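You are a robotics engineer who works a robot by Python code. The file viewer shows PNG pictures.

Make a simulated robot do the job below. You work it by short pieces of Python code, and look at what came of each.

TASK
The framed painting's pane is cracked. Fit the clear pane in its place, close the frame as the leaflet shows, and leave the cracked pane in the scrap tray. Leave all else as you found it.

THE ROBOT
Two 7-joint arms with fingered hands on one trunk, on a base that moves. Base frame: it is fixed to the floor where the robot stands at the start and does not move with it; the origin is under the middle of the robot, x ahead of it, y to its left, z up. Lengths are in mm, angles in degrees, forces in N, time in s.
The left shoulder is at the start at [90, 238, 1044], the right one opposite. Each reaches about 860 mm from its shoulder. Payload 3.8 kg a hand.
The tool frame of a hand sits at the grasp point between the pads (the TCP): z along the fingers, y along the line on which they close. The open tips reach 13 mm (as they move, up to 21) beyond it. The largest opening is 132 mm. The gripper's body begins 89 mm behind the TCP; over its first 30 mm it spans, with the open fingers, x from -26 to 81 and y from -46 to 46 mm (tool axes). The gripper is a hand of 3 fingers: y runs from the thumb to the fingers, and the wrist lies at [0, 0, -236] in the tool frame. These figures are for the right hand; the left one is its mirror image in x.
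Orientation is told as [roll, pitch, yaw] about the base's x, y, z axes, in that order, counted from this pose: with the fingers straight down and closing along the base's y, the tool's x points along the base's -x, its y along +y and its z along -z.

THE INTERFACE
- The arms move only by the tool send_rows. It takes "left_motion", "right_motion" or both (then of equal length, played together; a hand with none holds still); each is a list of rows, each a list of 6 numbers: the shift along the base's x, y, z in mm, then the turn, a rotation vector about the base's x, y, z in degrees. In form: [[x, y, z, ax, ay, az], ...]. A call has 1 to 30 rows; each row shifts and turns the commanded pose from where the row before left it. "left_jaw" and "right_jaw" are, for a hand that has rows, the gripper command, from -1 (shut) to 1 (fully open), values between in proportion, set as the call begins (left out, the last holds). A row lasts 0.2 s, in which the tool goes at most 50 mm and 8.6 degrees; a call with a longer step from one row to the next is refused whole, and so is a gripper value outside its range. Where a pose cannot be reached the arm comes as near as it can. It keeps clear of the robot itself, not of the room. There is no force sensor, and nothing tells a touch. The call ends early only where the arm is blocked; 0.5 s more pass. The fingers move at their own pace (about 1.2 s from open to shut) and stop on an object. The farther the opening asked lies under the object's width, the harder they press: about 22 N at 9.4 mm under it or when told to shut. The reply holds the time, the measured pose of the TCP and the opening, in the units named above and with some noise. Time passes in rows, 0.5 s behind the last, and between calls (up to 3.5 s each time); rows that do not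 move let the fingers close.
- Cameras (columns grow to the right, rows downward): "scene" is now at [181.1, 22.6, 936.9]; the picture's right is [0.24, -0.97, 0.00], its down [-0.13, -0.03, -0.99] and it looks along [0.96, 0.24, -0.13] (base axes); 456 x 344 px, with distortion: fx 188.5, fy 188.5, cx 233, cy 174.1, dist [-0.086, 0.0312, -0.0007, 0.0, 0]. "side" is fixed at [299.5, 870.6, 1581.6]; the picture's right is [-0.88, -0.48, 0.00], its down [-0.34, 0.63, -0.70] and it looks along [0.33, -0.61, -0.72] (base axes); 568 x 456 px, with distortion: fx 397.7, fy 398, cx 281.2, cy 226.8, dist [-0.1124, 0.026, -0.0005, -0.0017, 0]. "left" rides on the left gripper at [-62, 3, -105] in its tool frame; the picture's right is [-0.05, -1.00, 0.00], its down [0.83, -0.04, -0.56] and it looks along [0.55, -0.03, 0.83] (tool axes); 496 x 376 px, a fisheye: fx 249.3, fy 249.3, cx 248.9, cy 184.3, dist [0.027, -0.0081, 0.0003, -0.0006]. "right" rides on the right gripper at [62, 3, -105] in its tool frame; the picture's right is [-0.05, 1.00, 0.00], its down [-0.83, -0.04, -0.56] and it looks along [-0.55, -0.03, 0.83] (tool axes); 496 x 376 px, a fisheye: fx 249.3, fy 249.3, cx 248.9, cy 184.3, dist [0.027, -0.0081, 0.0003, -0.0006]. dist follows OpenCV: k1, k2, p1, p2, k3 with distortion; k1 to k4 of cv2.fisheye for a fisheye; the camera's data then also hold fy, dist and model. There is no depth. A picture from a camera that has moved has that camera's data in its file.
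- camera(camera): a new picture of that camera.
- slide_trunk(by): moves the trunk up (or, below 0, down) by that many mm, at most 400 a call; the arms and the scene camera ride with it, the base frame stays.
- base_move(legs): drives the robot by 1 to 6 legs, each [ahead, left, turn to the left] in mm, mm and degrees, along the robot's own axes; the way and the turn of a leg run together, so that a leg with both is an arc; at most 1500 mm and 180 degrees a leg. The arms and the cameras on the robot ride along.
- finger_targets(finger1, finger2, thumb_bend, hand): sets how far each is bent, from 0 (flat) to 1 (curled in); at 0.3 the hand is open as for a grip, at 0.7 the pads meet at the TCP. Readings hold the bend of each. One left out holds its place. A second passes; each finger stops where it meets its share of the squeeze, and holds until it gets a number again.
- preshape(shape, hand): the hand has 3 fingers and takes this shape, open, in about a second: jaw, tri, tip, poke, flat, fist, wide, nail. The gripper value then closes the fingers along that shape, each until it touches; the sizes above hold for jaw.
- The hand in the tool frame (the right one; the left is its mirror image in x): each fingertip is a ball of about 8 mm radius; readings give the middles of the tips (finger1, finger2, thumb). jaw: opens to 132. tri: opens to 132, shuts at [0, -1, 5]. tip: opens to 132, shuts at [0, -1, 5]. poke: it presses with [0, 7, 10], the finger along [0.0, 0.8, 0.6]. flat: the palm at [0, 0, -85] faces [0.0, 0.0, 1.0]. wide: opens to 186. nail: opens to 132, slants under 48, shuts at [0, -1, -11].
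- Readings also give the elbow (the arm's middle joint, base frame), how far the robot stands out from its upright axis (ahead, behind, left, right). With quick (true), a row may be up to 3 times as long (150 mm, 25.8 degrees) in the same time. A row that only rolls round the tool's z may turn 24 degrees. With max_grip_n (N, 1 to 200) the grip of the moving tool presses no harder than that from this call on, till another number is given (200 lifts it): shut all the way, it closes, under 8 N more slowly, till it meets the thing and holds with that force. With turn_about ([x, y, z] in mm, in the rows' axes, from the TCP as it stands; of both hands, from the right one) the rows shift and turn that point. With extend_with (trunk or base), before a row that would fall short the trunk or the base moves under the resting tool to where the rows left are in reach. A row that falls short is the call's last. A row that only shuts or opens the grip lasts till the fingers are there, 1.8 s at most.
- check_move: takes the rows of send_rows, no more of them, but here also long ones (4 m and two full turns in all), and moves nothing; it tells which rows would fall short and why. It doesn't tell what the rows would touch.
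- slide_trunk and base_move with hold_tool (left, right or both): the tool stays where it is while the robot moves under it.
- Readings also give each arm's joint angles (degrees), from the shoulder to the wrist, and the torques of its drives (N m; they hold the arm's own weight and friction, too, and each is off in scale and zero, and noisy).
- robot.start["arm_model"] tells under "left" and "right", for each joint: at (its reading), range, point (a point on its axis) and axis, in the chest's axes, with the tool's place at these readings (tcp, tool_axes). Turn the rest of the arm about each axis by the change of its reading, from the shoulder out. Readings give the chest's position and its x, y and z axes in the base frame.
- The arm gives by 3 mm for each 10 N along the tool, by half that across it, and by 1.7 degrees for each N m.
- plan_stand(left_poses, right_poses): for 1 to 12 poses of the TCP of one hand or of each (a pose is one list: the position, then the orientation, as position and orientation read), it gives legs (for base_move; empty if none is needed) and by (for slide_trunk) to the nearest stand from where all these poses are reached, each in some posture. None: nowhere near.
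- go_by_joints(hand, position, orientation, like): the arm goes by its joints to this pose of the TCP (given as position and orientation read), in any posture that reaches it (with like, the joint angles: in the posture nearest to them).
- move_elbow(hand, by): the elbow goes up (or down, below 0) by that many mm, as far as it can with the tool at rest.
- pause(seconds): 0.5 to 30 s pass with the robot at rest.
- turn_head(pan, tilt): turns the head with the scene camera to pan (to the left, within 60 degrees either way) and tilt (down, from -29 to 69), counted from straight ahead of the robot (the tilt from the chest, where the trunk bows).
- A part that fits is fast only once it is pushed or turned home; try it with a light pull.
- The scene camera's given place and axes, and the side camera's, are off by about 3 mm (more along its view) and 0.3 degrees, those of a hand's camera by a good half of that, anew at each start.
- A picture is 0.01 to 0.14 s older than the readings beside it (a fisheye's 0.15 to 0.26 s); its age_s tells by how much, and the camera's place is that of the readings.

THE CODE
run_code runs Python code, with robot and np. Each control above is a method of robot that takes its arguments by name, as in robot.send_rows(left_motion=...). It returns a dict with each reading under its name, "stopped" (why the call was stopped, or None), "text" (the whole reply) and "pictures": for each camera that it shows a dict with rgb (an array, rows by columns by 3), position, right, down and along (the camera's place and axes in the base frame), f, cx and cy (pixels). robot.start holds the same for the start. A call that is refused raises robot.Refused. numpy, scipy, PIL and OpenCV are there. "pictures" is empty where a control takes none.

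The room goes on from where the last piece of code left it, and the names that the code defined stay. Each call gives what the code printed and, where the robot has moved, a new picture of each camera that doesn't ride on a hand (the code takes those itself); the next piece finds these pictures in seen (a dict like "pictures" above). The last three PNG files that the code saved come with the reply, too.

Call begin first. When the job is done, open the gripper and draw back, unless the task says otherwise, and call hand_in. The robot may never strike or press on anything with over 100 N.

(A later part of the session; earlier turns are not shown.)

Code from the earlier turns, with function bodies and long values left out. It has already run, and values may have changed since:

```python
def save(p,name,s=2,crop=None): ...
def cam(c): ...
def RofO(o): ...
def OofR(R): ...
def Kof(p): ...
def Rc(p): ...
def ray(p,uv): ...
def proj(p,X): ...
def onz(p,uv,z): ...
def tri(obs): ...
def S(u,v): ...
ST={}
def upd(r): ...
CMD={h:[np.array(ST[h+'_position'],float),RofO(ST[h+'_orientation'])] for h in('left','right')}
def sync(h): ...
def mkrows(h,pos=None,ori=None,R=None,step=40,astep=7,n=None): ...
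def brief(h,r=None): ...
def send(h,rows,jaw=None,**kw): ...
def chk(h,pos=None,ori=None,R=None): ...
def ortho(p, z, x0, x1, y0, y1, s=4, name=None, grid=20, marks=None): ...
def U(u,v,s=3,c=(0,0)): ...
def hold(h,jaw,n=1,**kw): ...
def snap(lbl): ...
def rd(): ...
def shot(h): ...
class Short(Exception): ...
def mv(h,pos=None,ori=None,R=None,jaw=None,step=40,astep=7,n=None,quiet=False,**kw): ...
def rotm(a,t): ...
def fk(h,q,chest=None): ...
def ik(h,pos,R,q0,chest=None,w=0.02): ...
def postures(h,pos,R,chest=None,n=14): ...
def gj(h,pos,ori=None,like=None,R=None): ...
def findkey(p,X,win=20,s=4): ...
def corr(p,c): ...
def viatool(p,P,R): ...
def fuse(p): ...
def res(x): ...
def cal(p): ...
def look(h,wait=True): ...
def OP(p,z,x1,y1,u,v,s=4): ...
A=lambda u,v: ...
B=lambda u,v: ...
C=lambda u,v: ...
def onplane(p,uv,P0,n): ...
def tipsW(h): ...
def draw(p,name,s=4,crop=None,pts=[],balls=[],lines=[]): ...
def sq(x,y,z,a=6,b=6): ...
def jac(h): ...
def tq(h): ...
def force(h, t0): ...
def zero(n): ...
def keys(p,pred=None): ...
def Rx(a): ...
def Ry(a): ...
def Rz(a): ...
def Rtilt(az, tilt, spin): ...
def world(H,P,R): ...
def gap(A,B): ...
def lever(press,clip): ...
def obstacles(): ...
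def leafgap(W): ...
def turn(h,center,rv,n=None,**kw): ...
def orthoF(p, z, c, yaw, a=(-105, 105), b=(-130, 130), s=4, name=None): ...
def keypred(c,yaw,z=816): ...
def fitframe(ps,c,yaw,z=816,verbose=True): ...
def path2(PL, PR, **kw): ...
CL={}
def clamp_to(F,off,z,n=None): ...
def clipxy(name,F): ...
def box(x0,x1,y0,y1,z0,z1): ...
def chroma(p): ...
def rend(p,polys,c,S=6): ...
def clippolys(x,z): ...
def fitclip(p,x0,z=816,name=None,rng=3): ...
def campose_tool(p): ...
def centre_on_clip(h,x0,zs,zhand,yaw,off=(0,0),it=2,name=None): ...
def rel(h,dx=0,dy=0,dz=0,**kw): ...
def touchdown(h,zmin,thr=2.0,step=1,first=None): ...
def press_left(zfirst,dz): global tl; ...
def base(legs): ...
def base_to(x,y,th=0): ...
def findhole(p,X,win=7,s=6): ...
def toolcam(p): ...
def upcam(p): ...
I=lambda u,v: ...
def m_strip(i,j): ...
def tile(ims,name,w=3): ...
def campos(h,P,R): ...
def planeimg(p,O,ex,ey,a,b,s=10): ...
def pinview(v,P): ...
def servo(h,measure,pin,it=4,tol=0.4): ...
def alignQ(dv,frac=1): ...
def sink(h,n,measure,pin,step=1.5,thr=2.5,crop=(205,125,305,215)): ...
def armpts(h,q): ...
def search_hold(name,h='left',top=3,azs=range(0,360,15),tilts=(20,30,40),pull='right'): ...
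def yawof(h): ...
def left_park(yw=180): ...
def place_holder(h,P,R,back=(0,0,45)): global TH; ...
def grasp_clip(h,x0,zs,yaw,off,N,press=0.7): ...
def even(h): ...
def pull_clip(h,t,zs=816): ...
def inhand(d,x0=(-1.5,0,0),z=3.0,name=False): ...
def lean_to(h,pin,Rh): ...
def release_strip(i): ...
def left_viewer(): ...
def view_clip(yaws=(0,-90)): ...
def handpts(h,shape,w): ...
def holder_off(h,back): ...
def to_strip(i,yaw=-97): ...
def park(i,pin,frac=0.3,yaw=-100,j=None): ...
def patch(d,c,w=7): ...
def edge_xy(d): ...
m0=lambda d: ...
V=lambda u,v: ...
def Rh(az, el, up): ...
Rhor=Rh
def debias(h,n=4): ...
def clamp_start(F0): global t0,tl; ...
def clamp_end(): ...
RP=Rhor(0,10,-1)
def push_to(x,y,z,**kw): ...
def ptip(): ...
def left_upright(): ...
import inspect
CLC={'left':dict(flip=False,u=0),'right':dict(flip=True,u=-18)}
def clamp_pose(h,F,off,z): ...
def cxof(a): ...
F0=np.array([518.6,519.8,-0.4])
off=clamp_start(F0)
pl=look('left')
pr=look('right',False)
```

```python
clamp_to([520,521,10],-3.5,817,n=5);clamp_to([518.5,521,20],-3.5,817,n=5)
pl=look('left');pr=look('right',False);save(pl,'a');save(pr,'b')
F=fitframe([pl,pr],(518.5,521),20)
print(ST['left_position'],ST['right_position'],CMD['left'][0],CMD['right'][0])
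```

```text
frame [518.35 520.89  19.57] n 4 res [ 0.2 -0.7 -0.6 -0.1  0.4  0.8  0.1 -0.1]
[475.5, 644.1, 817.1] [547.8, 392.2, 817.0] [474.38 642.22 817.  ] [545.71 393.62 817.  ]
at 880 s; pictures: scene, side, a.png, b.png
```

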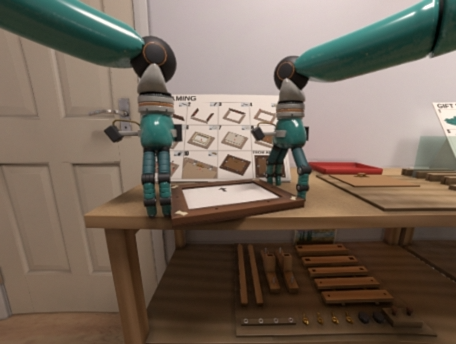

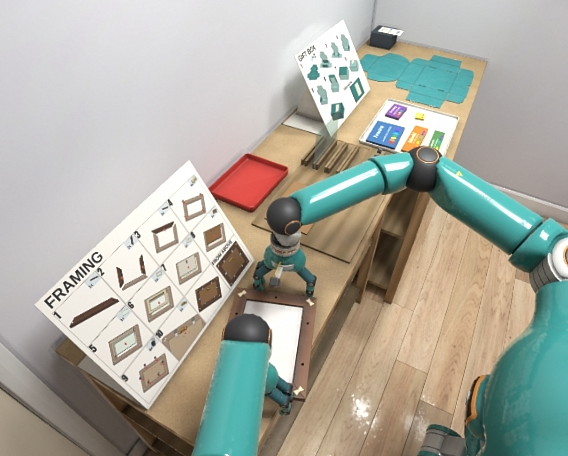

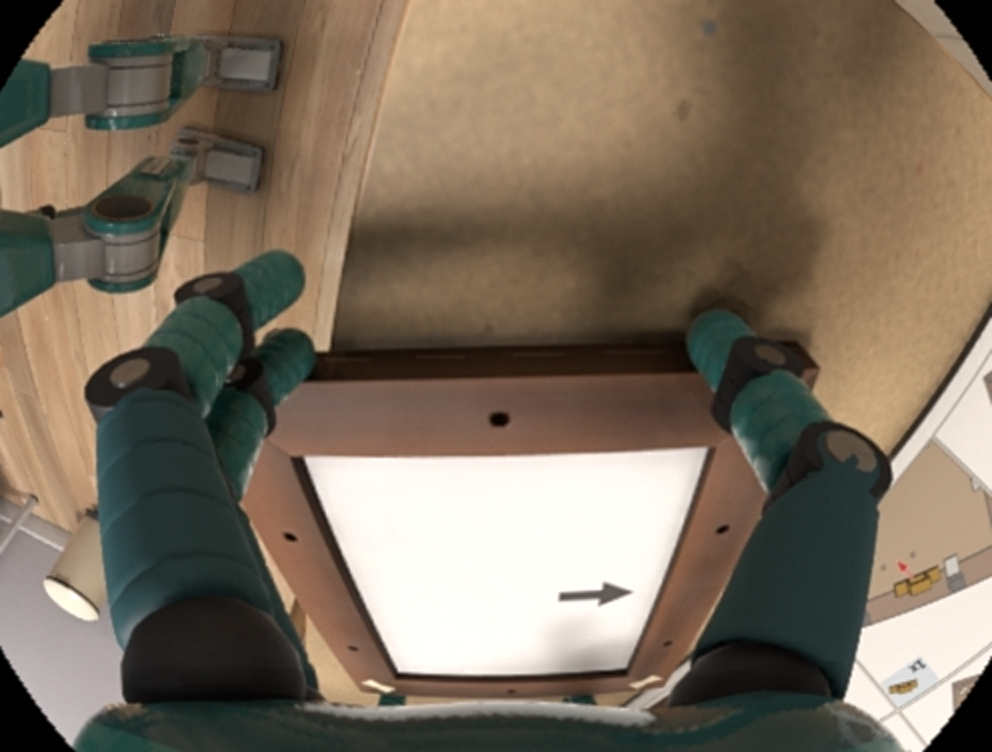

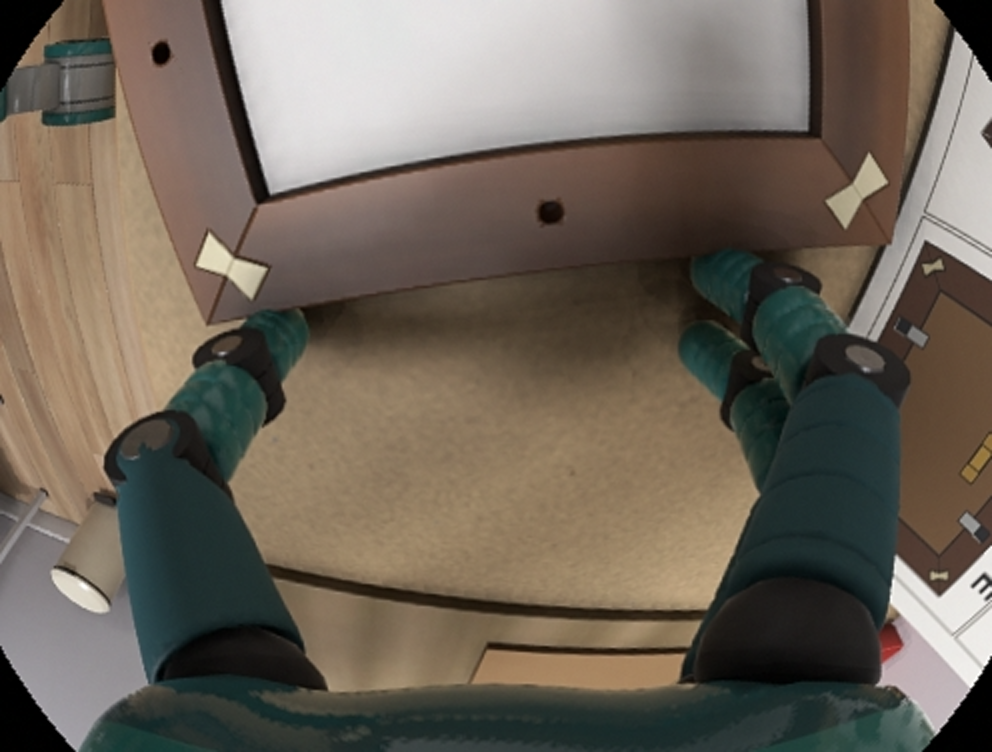

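```python
clamp_to([513.5,521,25],-3.5,817,n=3);clamp_to([509,521,30],-3.5,817,n=3);clamp_to([504,521,37.3],-3.5,817,n=4)
pl=look('left');pr=look('right',False);save(pl,'a');save(pr,'b')
F=fitframe([pl,pr],(504,521),37)
ortho(pr,800.5,580,700,400,560,5,'c',10)
```

```text
frame [504.57 519.52  36.74] n 4 res [ 0.5  0.6 -1.2 -0.2  0.5  0.2  0.3 -0.5]
at 884 s; pictures: scene, side, a.png, b.png, c.png
```

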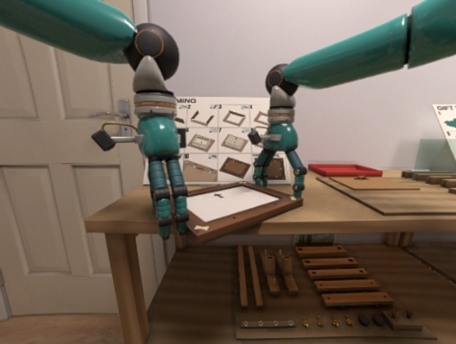

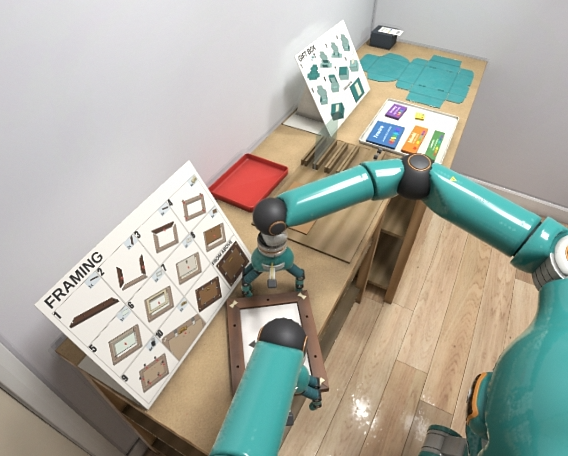

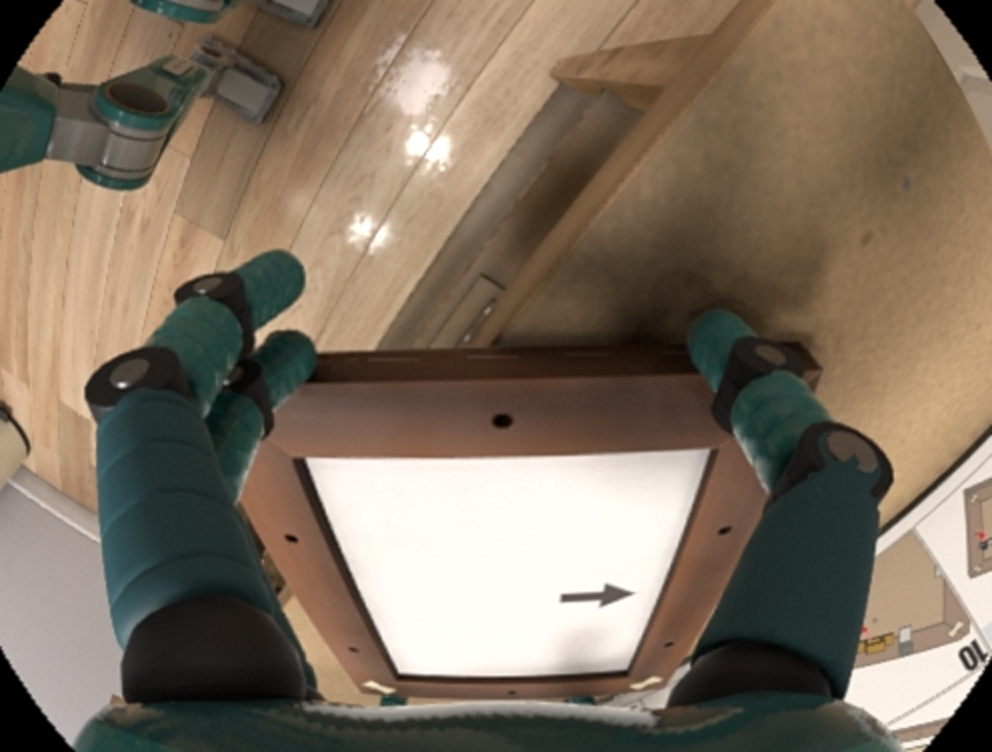

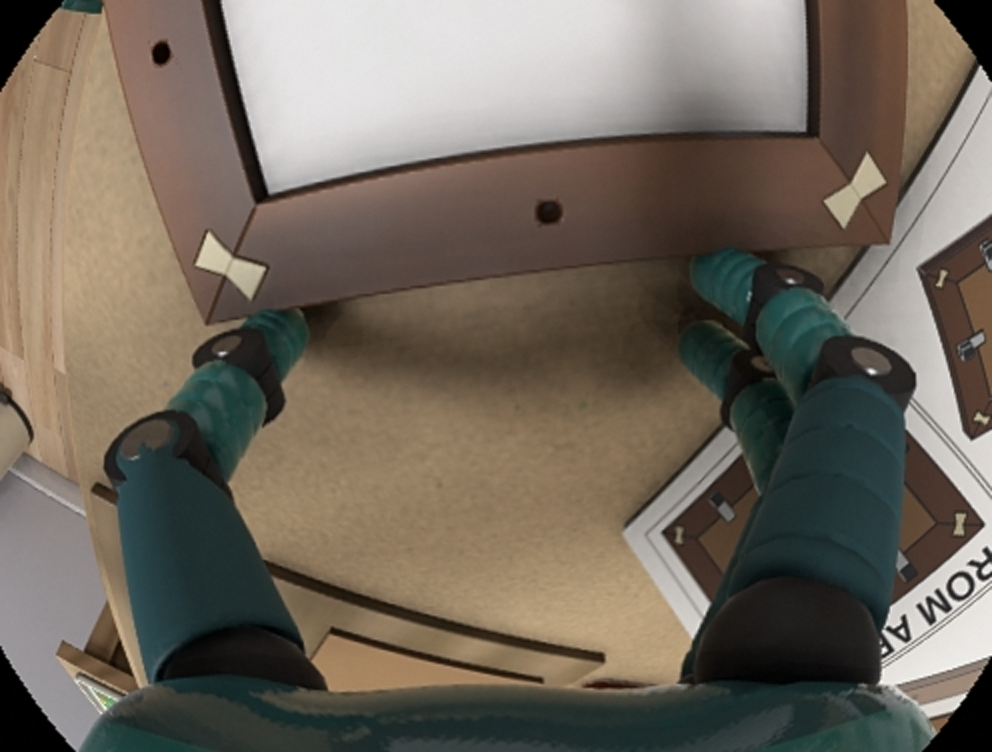

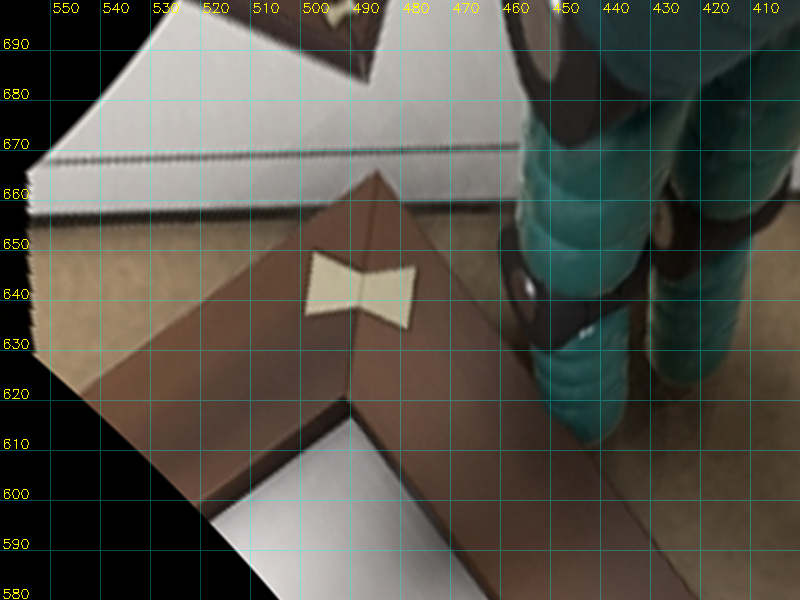

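```python
Fc=CL['F'].copy()
clamp_to(Fc,0,817,n=3);clamp_to(Fc,6,817,n=2);clamp_to(Fc,6,900,n=4)
pl=look('left');pr=look('right',False);save(pl,'a')
F=fitframe([pl,pr],(504,521),37)
Fr=fitframe([pr],(504,521),37);Fl=fitframe([pl],(504,521),37)
ortho(pl,816,340,520,440,690,5,'b',10);save(pr,'c')
```

```text
frame [504.21 519.57  36.72] n 6 res [ 0.2  0.1 -0.3  0.  -0.2 -0.3 -0.2 -0.6 -0.1  0.5  0.6  0.2]
frame [503.61 518.95  36.96] n 2 res [-0.2 -0.1  0.2  0.1]
frame [504.33 519.75  36.75] n 4 res [ 0.4  0.3 -0.2  0.2 -0.1 -0.1 -0.1 -0.4]
at 888 s; pictures: scene, side, a.png, b.png, c.png
```

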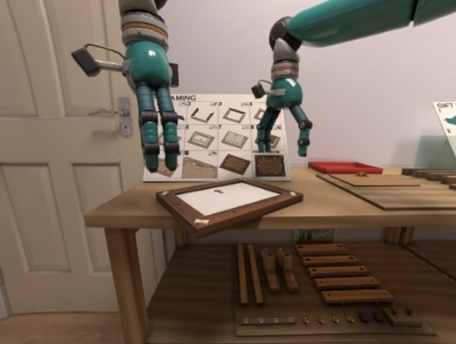

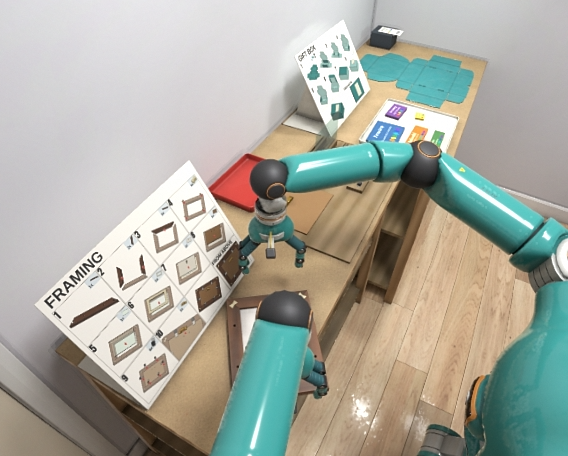

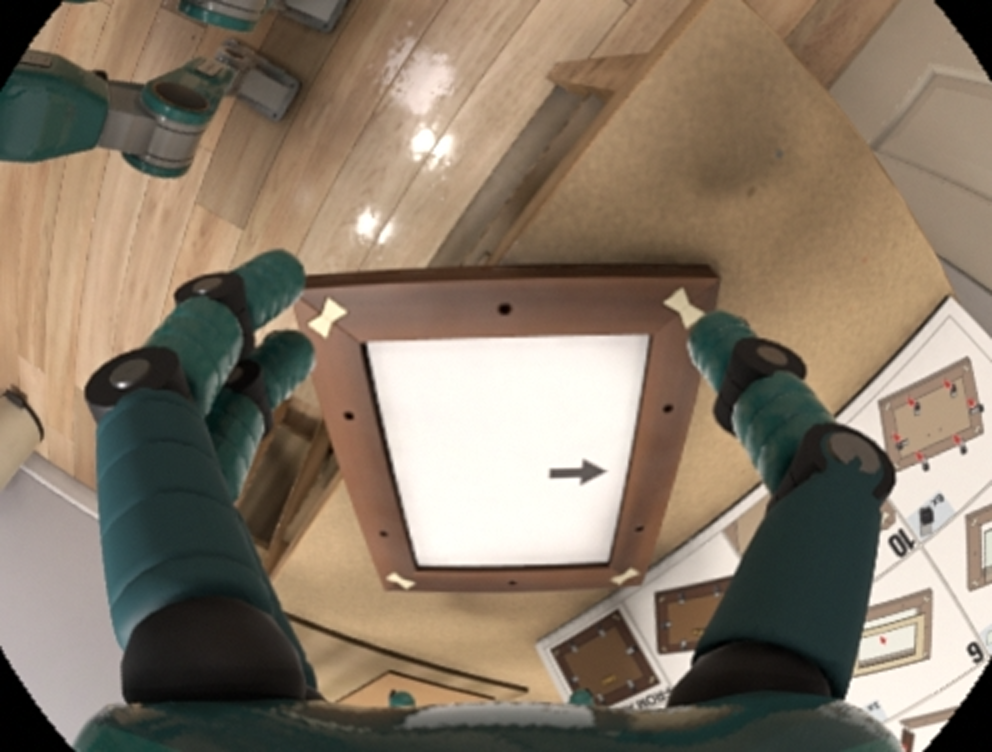

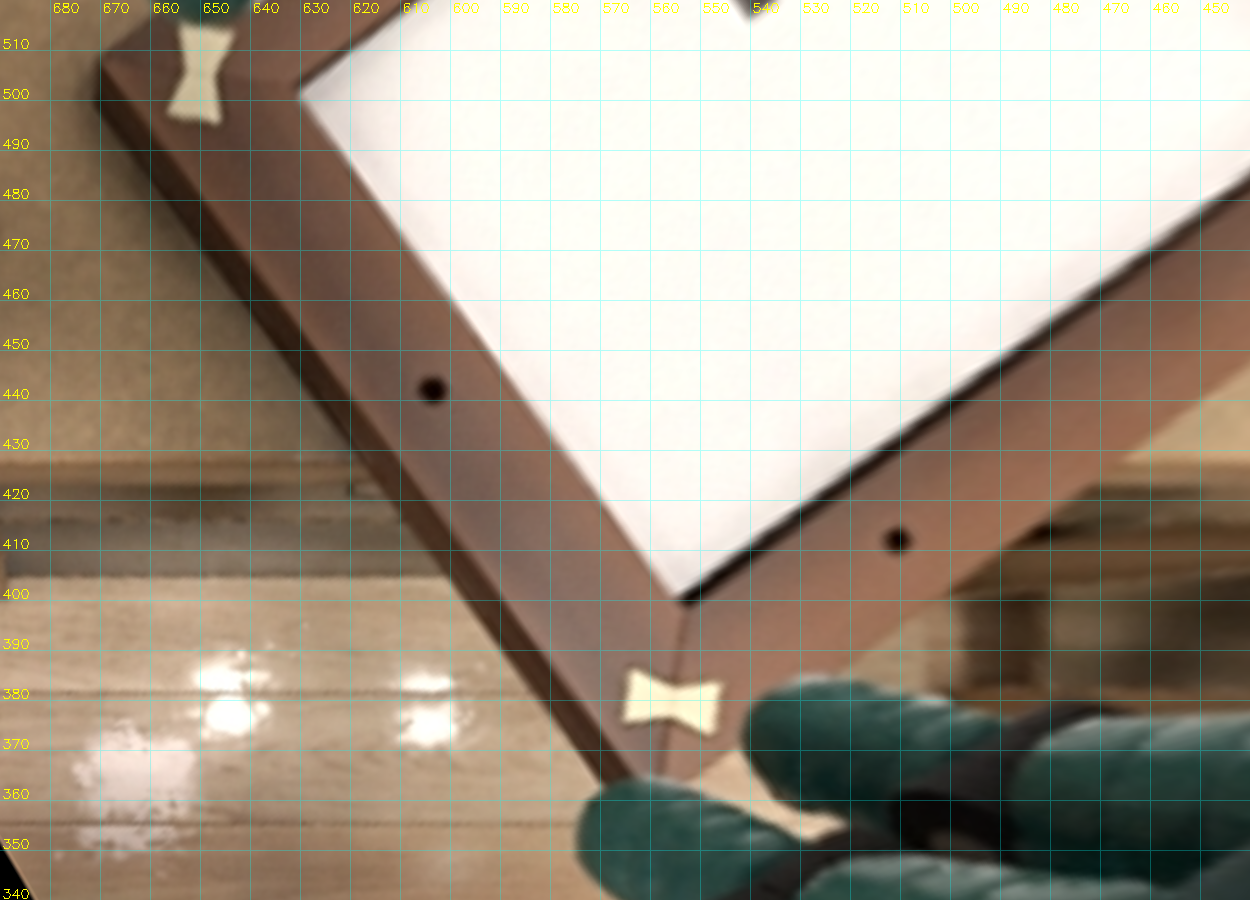

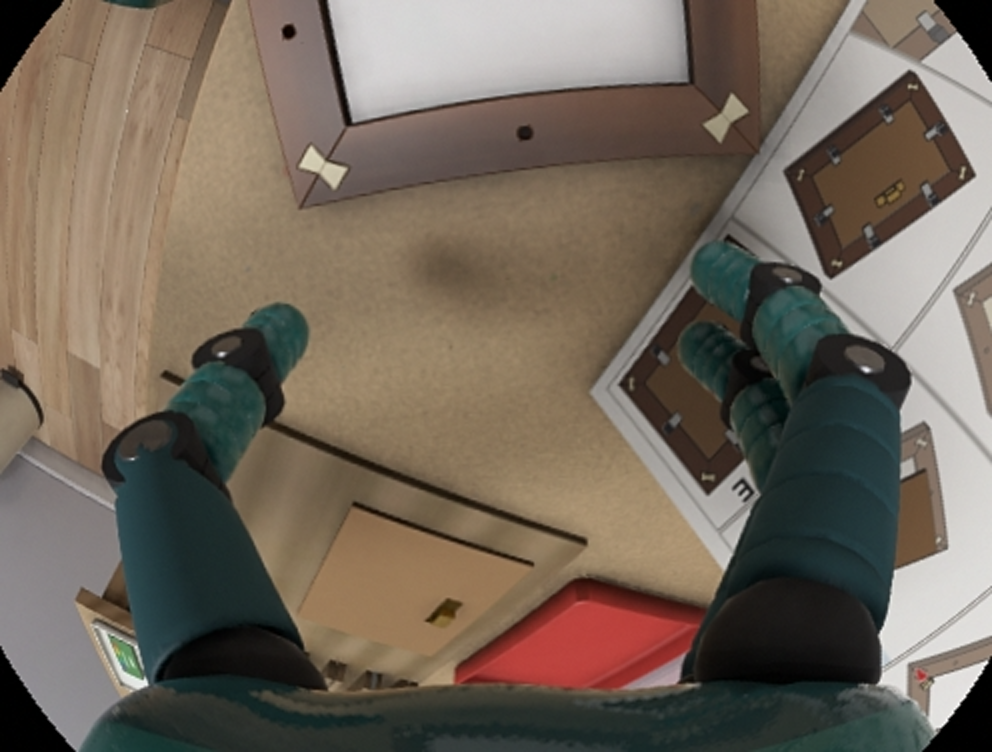

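```python
FF=np.array([504.2,519.6,36.75])
def FW(u,v,z=0,F=None):
    F=FF if F is None else F
    return np.array([F[0],F[1],z])+Rz(F[2])@np.array([u,v,0.])
def WF(P,F=None):
    F=FF if F is None else F
    return Rz(-F[2])@(np.array(P,float)-[F[0],F[1],0])
def chestat(x,y,th=0,dz=0):
    a=np.array(ST['robot x, y, heading']);cp=np.array(ST['chest position']);ca=np.array(ST['chest axes']).T
    Rr=Rz(th-a[2]);return (Rr@(cp-[a[0],a[1],0])+[x,y,dz],Rr@ca)
print(FW(-50,75),FW(45,0))
for bx,by in((-205,517),(-205,460),(-170,460),(-205,400)):
    ch=chestat(bx,by);print('--',bx,by)
    for P in([432,539,797],[320,560,790]):
        postures('left',P,RP,ch,n=8)
    for tilt in(0,15,30):
        R=Rtilt(200,tilt,90+20);q,e,m=ik('right',FW(45,0,824),R,np.array([118,50,-84,60,97,-82,-140.]),ch);print('right',tilt,q.round(),'%.1f %.0f'%(e,m))
```

```text
[419.26 549.78   0.  ] [540.26 546.52   0.  ]
-- -205 517
left [ 55.19  17.79 -47.73  88.56 -70.52 -60.04 -88.04] margin 41 elbow [ 38.28 790.83 764.64]
left [ 50.99  13.21 -40.84  88.36 104.37  53.5   89.6 ] margin 36 elbow [ 14.42 773.99 750.76]
left [ 41.91  -2.27 -22.35  87.82  87.73  34.1   86.69] margin 21 elbow [-46.19 708.16 732.8 ]
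left [ 43.16   0.6  -25.44  87.9  -88.96 -37.46 -93.39] margin 24 elbow [-36.89 721.01 733.46]
left [ 33.95  15.36 -44.83 107.04 -82.91 -56.06 -95.65] margin 37 elbow [-80.13 806.57 724.66]
left [ 44.81  24.66 -57.61 107.51 105.66  71.62  87.79] margin 36 elbow [-15.68 840.78 748.72]
left [ 28.57   8.93 -38.24 106.76  91.65  46.91  83.49] margin 32 elbow [-114.41  778.64  718.31]
left [ 21.88  -1.42 -29.45 106.39 -98.08 -33.57 -95.31] margin 22 elbow [-156.95  730.03  719.76]
right 0 [ 122.    9.  -80.   11.   94.  -76. -172.] 48.8 0
right 15 [ 122.    9.  -82.   11.   95.  -70. -172.] 13.0 0
right 30 [ 115.   26.  -78.   49.   75.  -60. -148.] 0.0 24
-- -205 460
left [ 48.26  22.05 -40.13  94.79 -71.55 -52.58 -88.93] margin 45 elbow [  8.34 769.11 755.16]
left [ 51.93  26.18 -46.23  94.99 112.02  58.3   93.6 ] margin 49 elbow [ 28.54 784.13 769.41]
left [ 38.58   4.19 -19.96  94.22  94.46  30.89  84.56] margin 27 elbow [-56.   691.82 726.25]
left [ 38.82   4.86 -20.59  94.23 -84.98 -31.62 -95.33] margin 28 elbow [-54.16 694.92 726.57]
left [ 30.55  23.65 -41.53 112.77 -79.84 -54.02 -93.04] margin 31 elbow [-91.84 798.97 734.11]
left [ 44.31  35.67 -58.69 113.37 108.88  73.37  92.47] margin 31 elbow [-12.64 840.94 772.09]
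left [ 19.24   5.37 -25.41 112.13  88.2   30.69  84.51] margin 28 elbow [-166.85  714.73  719.22]
left [ 16.85  -0.34 -21.29 111.99 -96.72 -24.02 -94.39] margin 23 elbow [-182.39  686.19  721.51]
right 0 [ 123.    5.  -82.   11.   96.  -72. -168.] 62.7 4
right 15 [ 122.    4.  -83.   11.   94.  -66. -167.] 27.4 5
right 30 [ 118.   13.  -75.   32.   75.  -60. -152.] 0.0 20
-- -170 460
left [ 41.43  19.43 -37.68 100.84 -75.07 -50.52 -92.9 ] margin 42 elbow [  4.24 765.02 739.02]
left [ 50.12  28.9  -50.71 101.28 112.37  63.94  92.43] margin 43 elbow [ 53.86 799.97 769.34]
left [ 32.88   3.52 -21.77 100.34  93.74  31.14  82.31] margin 27 elbow [-54.09 693.73 720.31]
left [ 24.88  22.7  -42.41 116.82 -84.12 -53.55 -93.74] margin 27 elbow [-91.57 798.99 731.53]
left [ 34.94  32.1  -54.23 117.28 102.25  68.46  88.93] margin 27 elbow [-30.25 834.97 752.39]
left [ 16.48  10.92 -32.01 116.37  88.04  37.78  85.57] margin 28 elbow [-146.4   744.78  723.32]
right 0 [ 124.    4.  -84.   11.   99.  -77. -167.] 43.9 5
right 15 [ 123.    3.  -81.   11.   92.  -72. -166.] 8.2 6
right 30 [ 117.   22.  -79.   53.   72.  -62. -138.] 0.0 34
-- -205 400
left [ 43.32  28.18 -34.83  99.3  -70.39 -47.46 -86.95] margin 45 elbow [-12.78 749.78 758.32]
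left [ 55.99  41.05 -55.65  99.92 119.    65.31 102.62] margin 44 elbow [ 49.6  791.36 813.82]
left [ 34.98   8.78 -14.52  98.79  99.43  25.23  83.47] margin 32 elbow [-70.47 663.91 723.69]
left [ 36.14  12.93 -18.41  98.86 -78.53 -29.78 -94.73] margin 36 elbow [-60.86 683.61 727.49]
left [ 22.64  26.   -30.98 116.53 -80.34 -43.72 -90.07] margin 27 elbow [-132.84  762.15  739.51]
left [ 39.64  44.78 -54.67 117.36 109.37  70.12  97.95] margin 27 elbow [-32.95 830.   794.64]
left [ 11.36 -16.09  -0.85 115.83 116.54  -4.25  46.9 ] margin 7 elbow [-211.49  552.28  740.45]
left [  11.36  -16.42   -0.6   115.82  -65.69    4.59 -131.04] margin 7 elbow [-211.46  550.64  740.95]
right 0 [ 124.    1.  -83.   11.   96.  -67. -164.] 79.9 8
right 15 [ 123.    0.  -82.   11.   91.  -61. -162.] 45.5 9
right 30 [ 122.   -1.  -81.   11.   84.  -55. -159.] 12.2 9
at 888 s; pictures: none, as the robot has not moved
```

```python
mv('left',[470,680,950],[0,0,90],quiet=True)
mv('right',[540,380,950],quiet=True)
for y in(-20,40,100): mv('right',ori=[0,0,y],quiet=True,astep=20)
base_to(-190,517,0)
mv('left',[350,660,900],R=Rhor(-10,-40,-1),quiet=True)
upd(robot.move_elbow(hand='left',by=-300));print(ST['left_joint angles'],ST['left_elbow'])
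mv('left',[325,650,860],R=Rhor(-10,-15,-1),quiet=True)
mv('left',[310,620,830],R=RP);print(ST['left_joint angles'],ST['left_elbow'])
pl=look('left');save(pl,'a')
```

```text
[-193.5, 520.4, 0.1] None []
[61.5, 32.6, -13.0, 135.5, 21.2, -108.0, -143.7] [98.3, 872.2, 823.8]
left pos [311.1, 620.1, 832.2] ori [-100.1, 0.1, 89.7] w 99.1 err [1.1 0.1 2.2] stop None
[22.3, 15.8, -33.9, 122.1, -78.0, -43.6, -105.7] [-131.8, 825.4, 727.1]
at 903 s; pictures: scene, side, a.png
```

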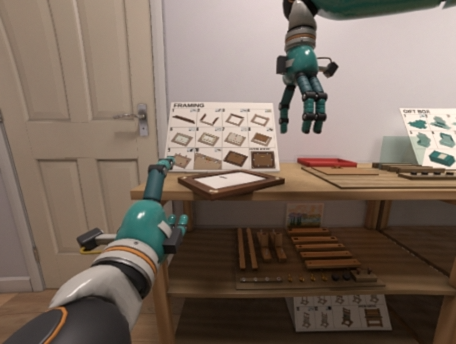

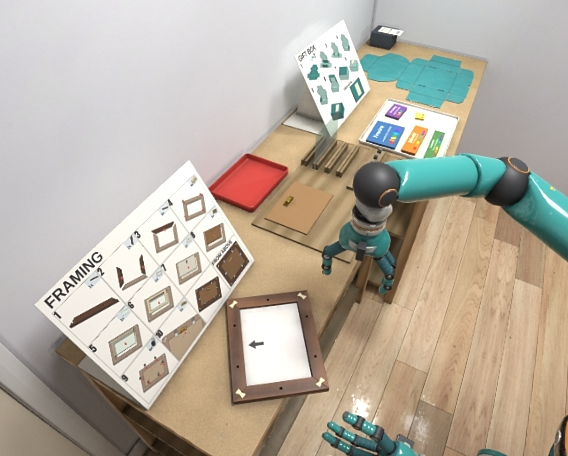

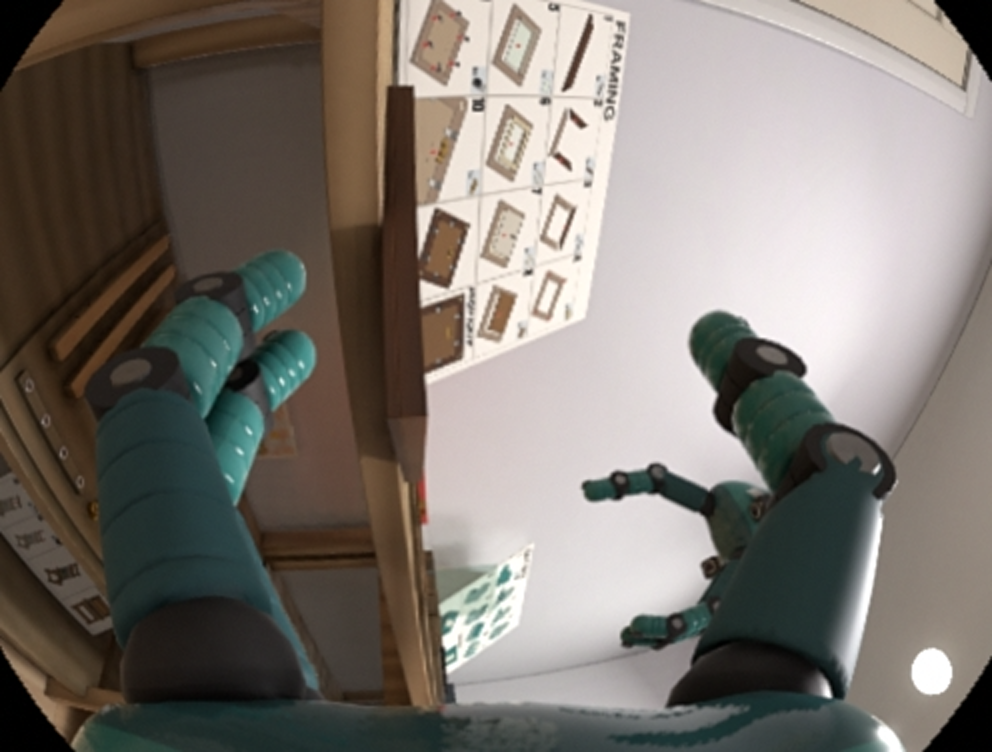

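```python
hold('left',-1,2)
mv('left',[320,600,730],quiet=True);debias('left')
mv('left',[400,540,715],quiet=True);print(ST['left_joint angles'])
pb1=look('left');save(pb1,'a')
mv('left',[440,490,705],quiet=True);print(ST['left_joint angles'])
pb2=look('left');save(pb2,'b')
im=[ortho(p,800.5,345,445,490,620,6,None,10) for p in(pb1,pb2)];tile(im,'c',2)
```

```text
left bias [0.4  0.12 1.6 ]
[40.9, 6.3, -37.5, 78.4, -98.6, -49.2, -73.3]
[51.9, -0.4, -38.1, 59.9, -100.7, -52.7, -66.2]
at 915 s; pictures: scene, side, a.png, b.png, c.png
```

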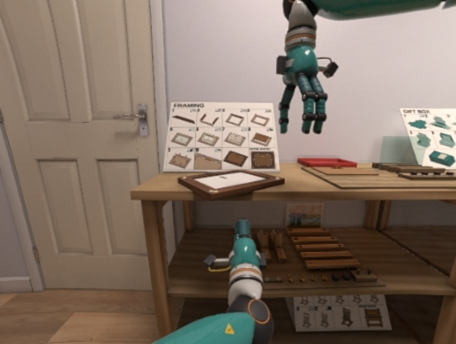

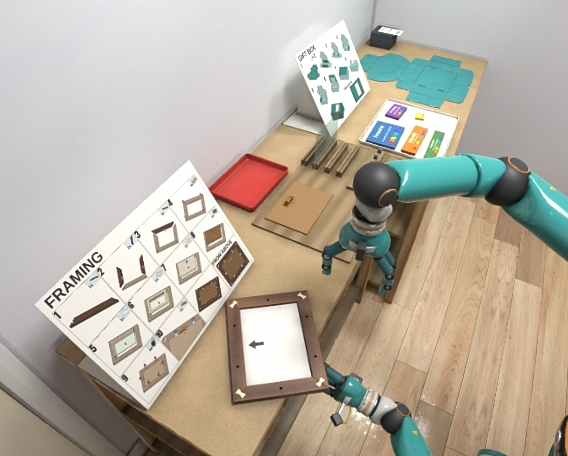

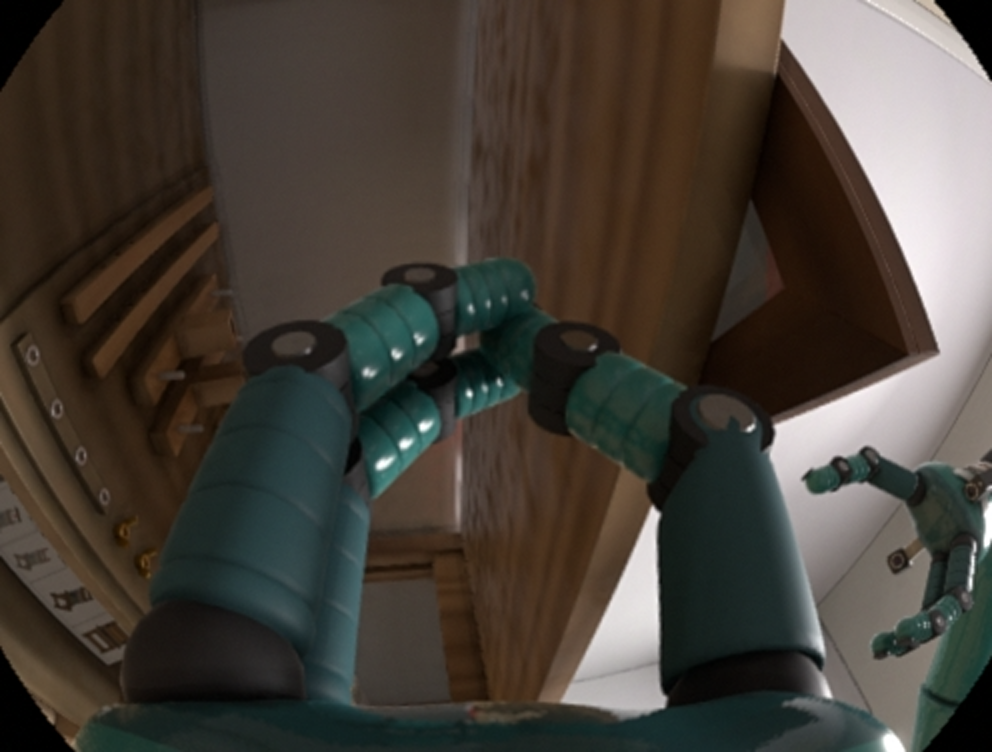

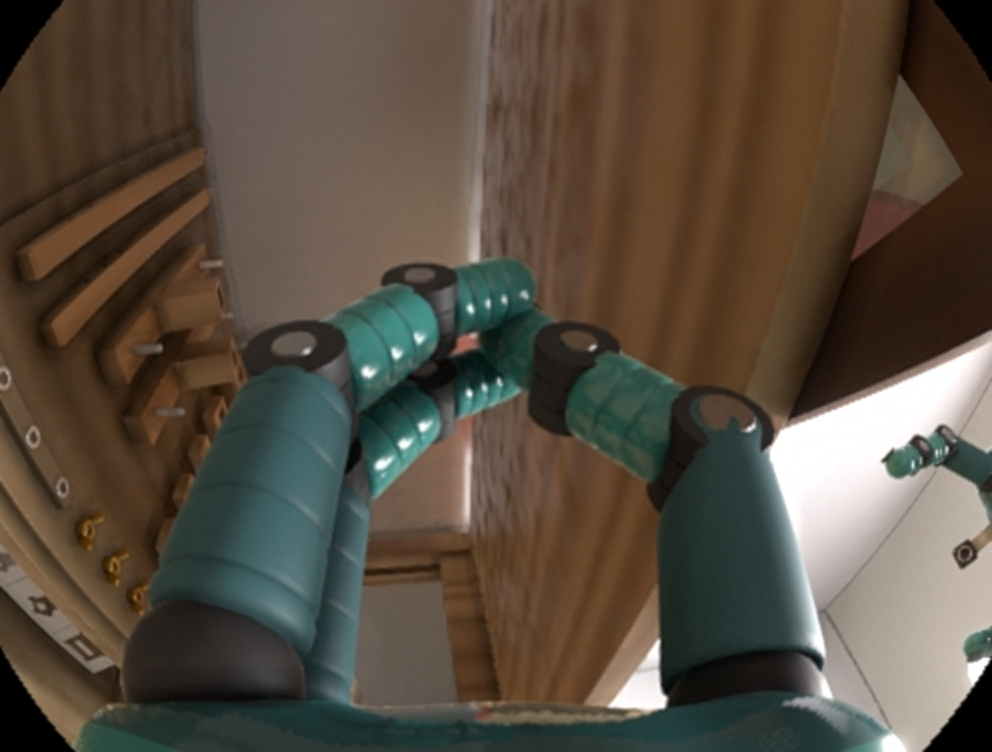

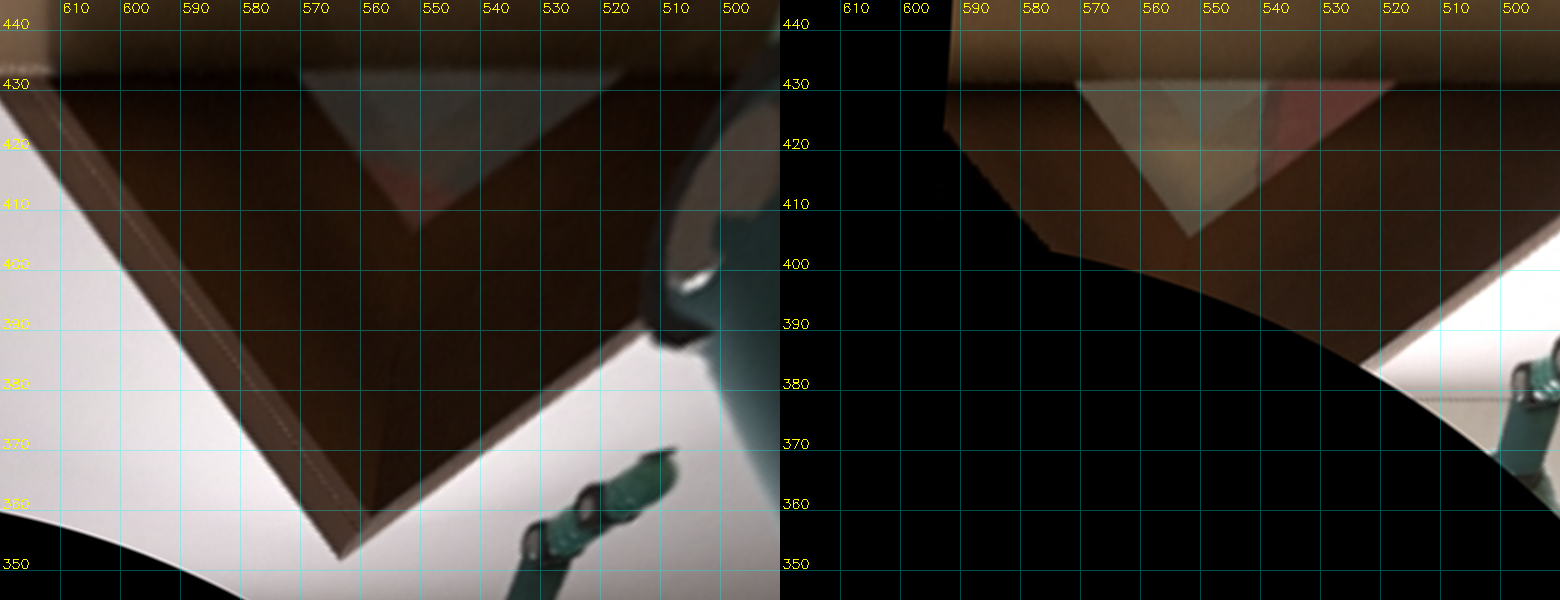

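```python
RP1=RP.copy();RP=Rhor(0,25,-1)
mv('left',[330,545,715],quiet=True)
mv('left',[310,545,760],R=RP,quiet=True);print(ST['left_joint angles'],ST['left_elbow'])
upd(robot.finger_targets(hand='left',finger1=0.76,finger2=0.35,thumb_bend=0.1));rd()
print(ST['left_fingertips'],ST['left_bend'])
pl=look('left');save(pl,'a')
q=np.array(ST['left_joint angles'])
for P in([425,538,770],[425,538,808]):
    print(ik('left',np.array(P,float),RP,q))
```

```text
[33.5, 11.1, -46.5, 87.1, -114.5, -62.0, -66.4] [-74.8, 784.9, 720.7]
[[-12.3, -2.7, -3.1], [11.8, 61.5, 7.1], [0.0, -79.7, 0.6]] [0.76, 0.38, 0.34]
(array([ 56.74,  15.09, -55.77,  69.79, -93.47, -69.73, -62.58]), np.float64(0.002985281136984884), np.float64(38.08961763729939))
(array([ 54.36,  15.58, -50.1 ,  78.67, -93.72, -64.2 , -69.88]), np.float64(0.007929362815238178), np.float64(38.58430990004139))
at 919 s; pictures: scene, side, a.png
```

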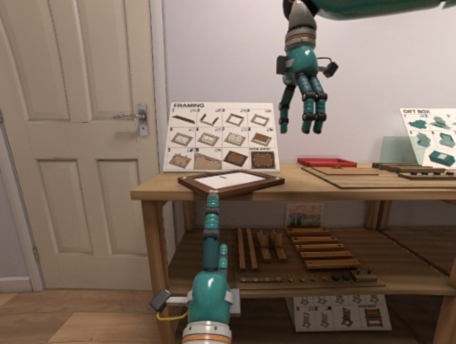

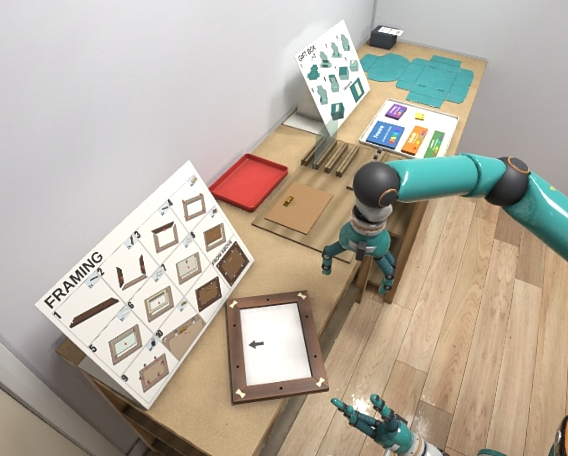

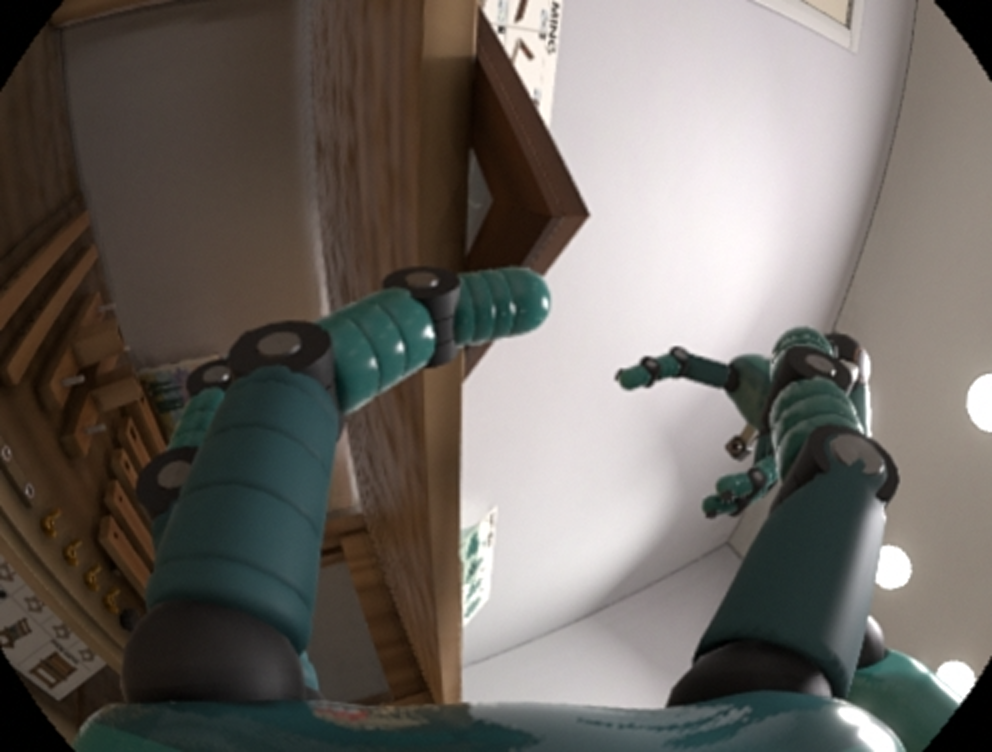

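```python
upd(robot.finger_targets(hand='left',thumb_bend=0.15));rd()
print(ST['left_fingertips'],ST['left_bend'])
pl=look('left');tc=toolcam(pl)
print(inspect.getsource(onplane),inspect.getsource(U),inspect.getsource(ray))
T=np.mean([rd()['left_fingertips'] if False else ST['left_fingertips']],0)
draw(tc,'a',6,(150,110,300,220),balls=[T[0]])
for nm,(u,v) in dict(k2=(421,279),k1=(279,344)).items():
    d=ray(tc,((u+.5)/2-.5,(v+.5)/2-.5));d=np.ravel(d)
    for xx in(-20,-22): print(nm,xx,tc['position']+d*(xx-tc['position'][0])/d[0])
```

```text
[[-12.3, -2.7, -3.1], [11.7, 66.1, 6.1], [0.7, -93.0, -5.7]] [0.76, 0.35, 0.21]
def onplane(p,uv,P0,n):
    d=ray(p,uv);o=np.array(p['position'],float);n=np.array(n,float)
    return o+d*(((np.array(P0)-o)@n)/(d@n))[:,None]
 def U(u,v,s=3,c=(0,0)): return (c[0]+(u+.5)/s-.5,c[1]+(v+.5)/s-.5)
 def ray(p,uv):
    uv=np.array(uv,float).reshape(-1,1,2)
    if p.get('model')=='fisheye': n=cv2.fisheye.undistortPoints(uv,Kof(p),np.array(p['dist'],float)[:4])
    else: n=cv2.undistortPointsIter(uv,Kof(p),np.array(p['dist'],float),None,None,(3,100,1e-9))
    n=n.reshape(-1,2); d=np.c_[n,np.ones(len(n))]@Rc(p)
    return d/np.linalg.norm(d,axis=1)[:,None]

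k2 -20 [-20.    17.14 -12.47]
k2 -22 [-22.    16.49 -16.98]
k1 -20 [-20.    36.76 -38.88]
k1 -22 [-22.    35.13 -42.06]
at 921 s; pictures: scene, side, a.png
```

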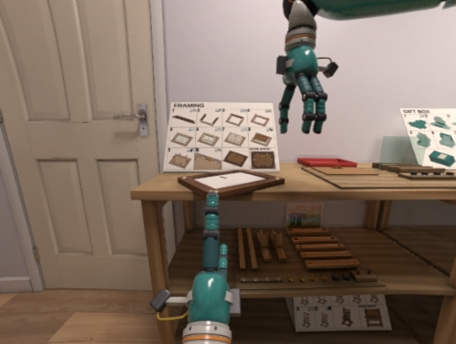

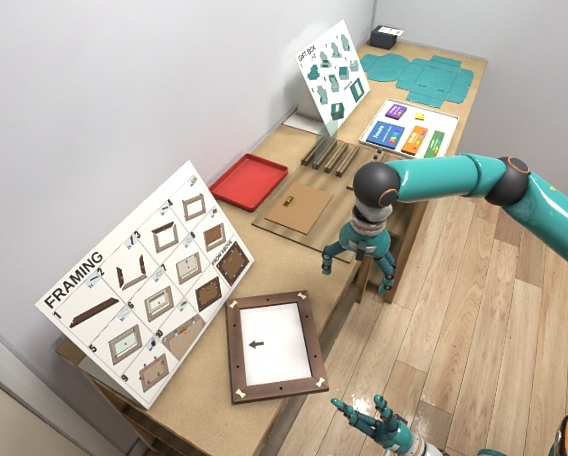

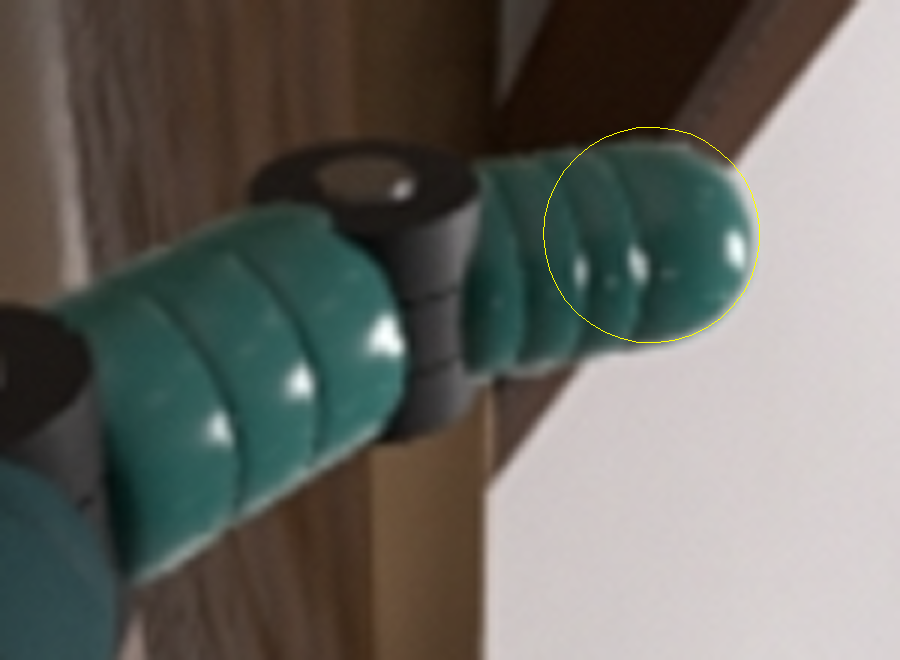

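```python
TIP=np.array([-12,-2.8,-3.4])
def ptip(): return np.array(ST['left_position'])+RofO(ST['left_orientation'])@TIP
debias('left')
B0=FW(-48.8,73.9);print(B0)
push_to(340,B0[1],778);push_to(B0[0]-3,B0[1],778,step=20);push_to(B0[0],B0[1],784,step=5)
print(ptip())
RR=Rtilt(200,30,110)
hold('right',-0.85,1)
RT=np.array([0,17.5,5.5])
def rtip_to(P,**kw):
    kw.setdefault('quiet',True);mv('right',np.array(P,float)-RR@RT,R=RR,**kw)
mv('right',[500,480,940],R=RR,quiet=True);rd();print(ST['right_fingertips'],ST['right_joint angles'])
RT=np.mean(ST['right_fingertips'][:2],0)
Pp=FW(28,0,845)
print('gap',gap(world(handpts('right','jaw',10),Pp-[0,0,26]-RR@RT,RR),world(handpts('left','jaw',170),CMD['left'][0]+[0,0,28],RP)))
rtip_to(Pp);debias('right');rtip_to(Pp);print(ST['right_joint angles'],tipsW('right'))
pl=look('left');pr=look('right',False)
tri_=[FW(-59.6,84.7,800.5),FW(-59.6+33,84.7,800.5),FW(-59.6,84.7-44,800.5),FW(-59.6,84.7,800.5)]
draw(pl,'a',4,(150,50,400,240),lines=[tri_,[ptip(),ptip()+[0,0,16.5]]],balls=[ptip()]);save(pr,'b')
```

```text
left bias [ 0.08  0.8  -0.43]
[420.88 549.61   0.  ]
[420.69 550.02 782.48]
[[12.1, 13.8, 5.0], [-12.7, 12.9, 4.8], [0.2, -13.7, 3.1]] [118.1, 45.8, -67.9, 77.5, 75.4, -75.6, -140.8]
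gap 44.5
right bias [-1.95  0.31  3.21]
[114.9, 31.0, -72.7, 59.1, 71.1, -65.9, -143.8] [[532.52 525.16 843.19]
 [524.59 548.67 843.77]
 [549.86 544.25 858.57]]
at 936 s; pictures: scene, side, a.png, b.png
```

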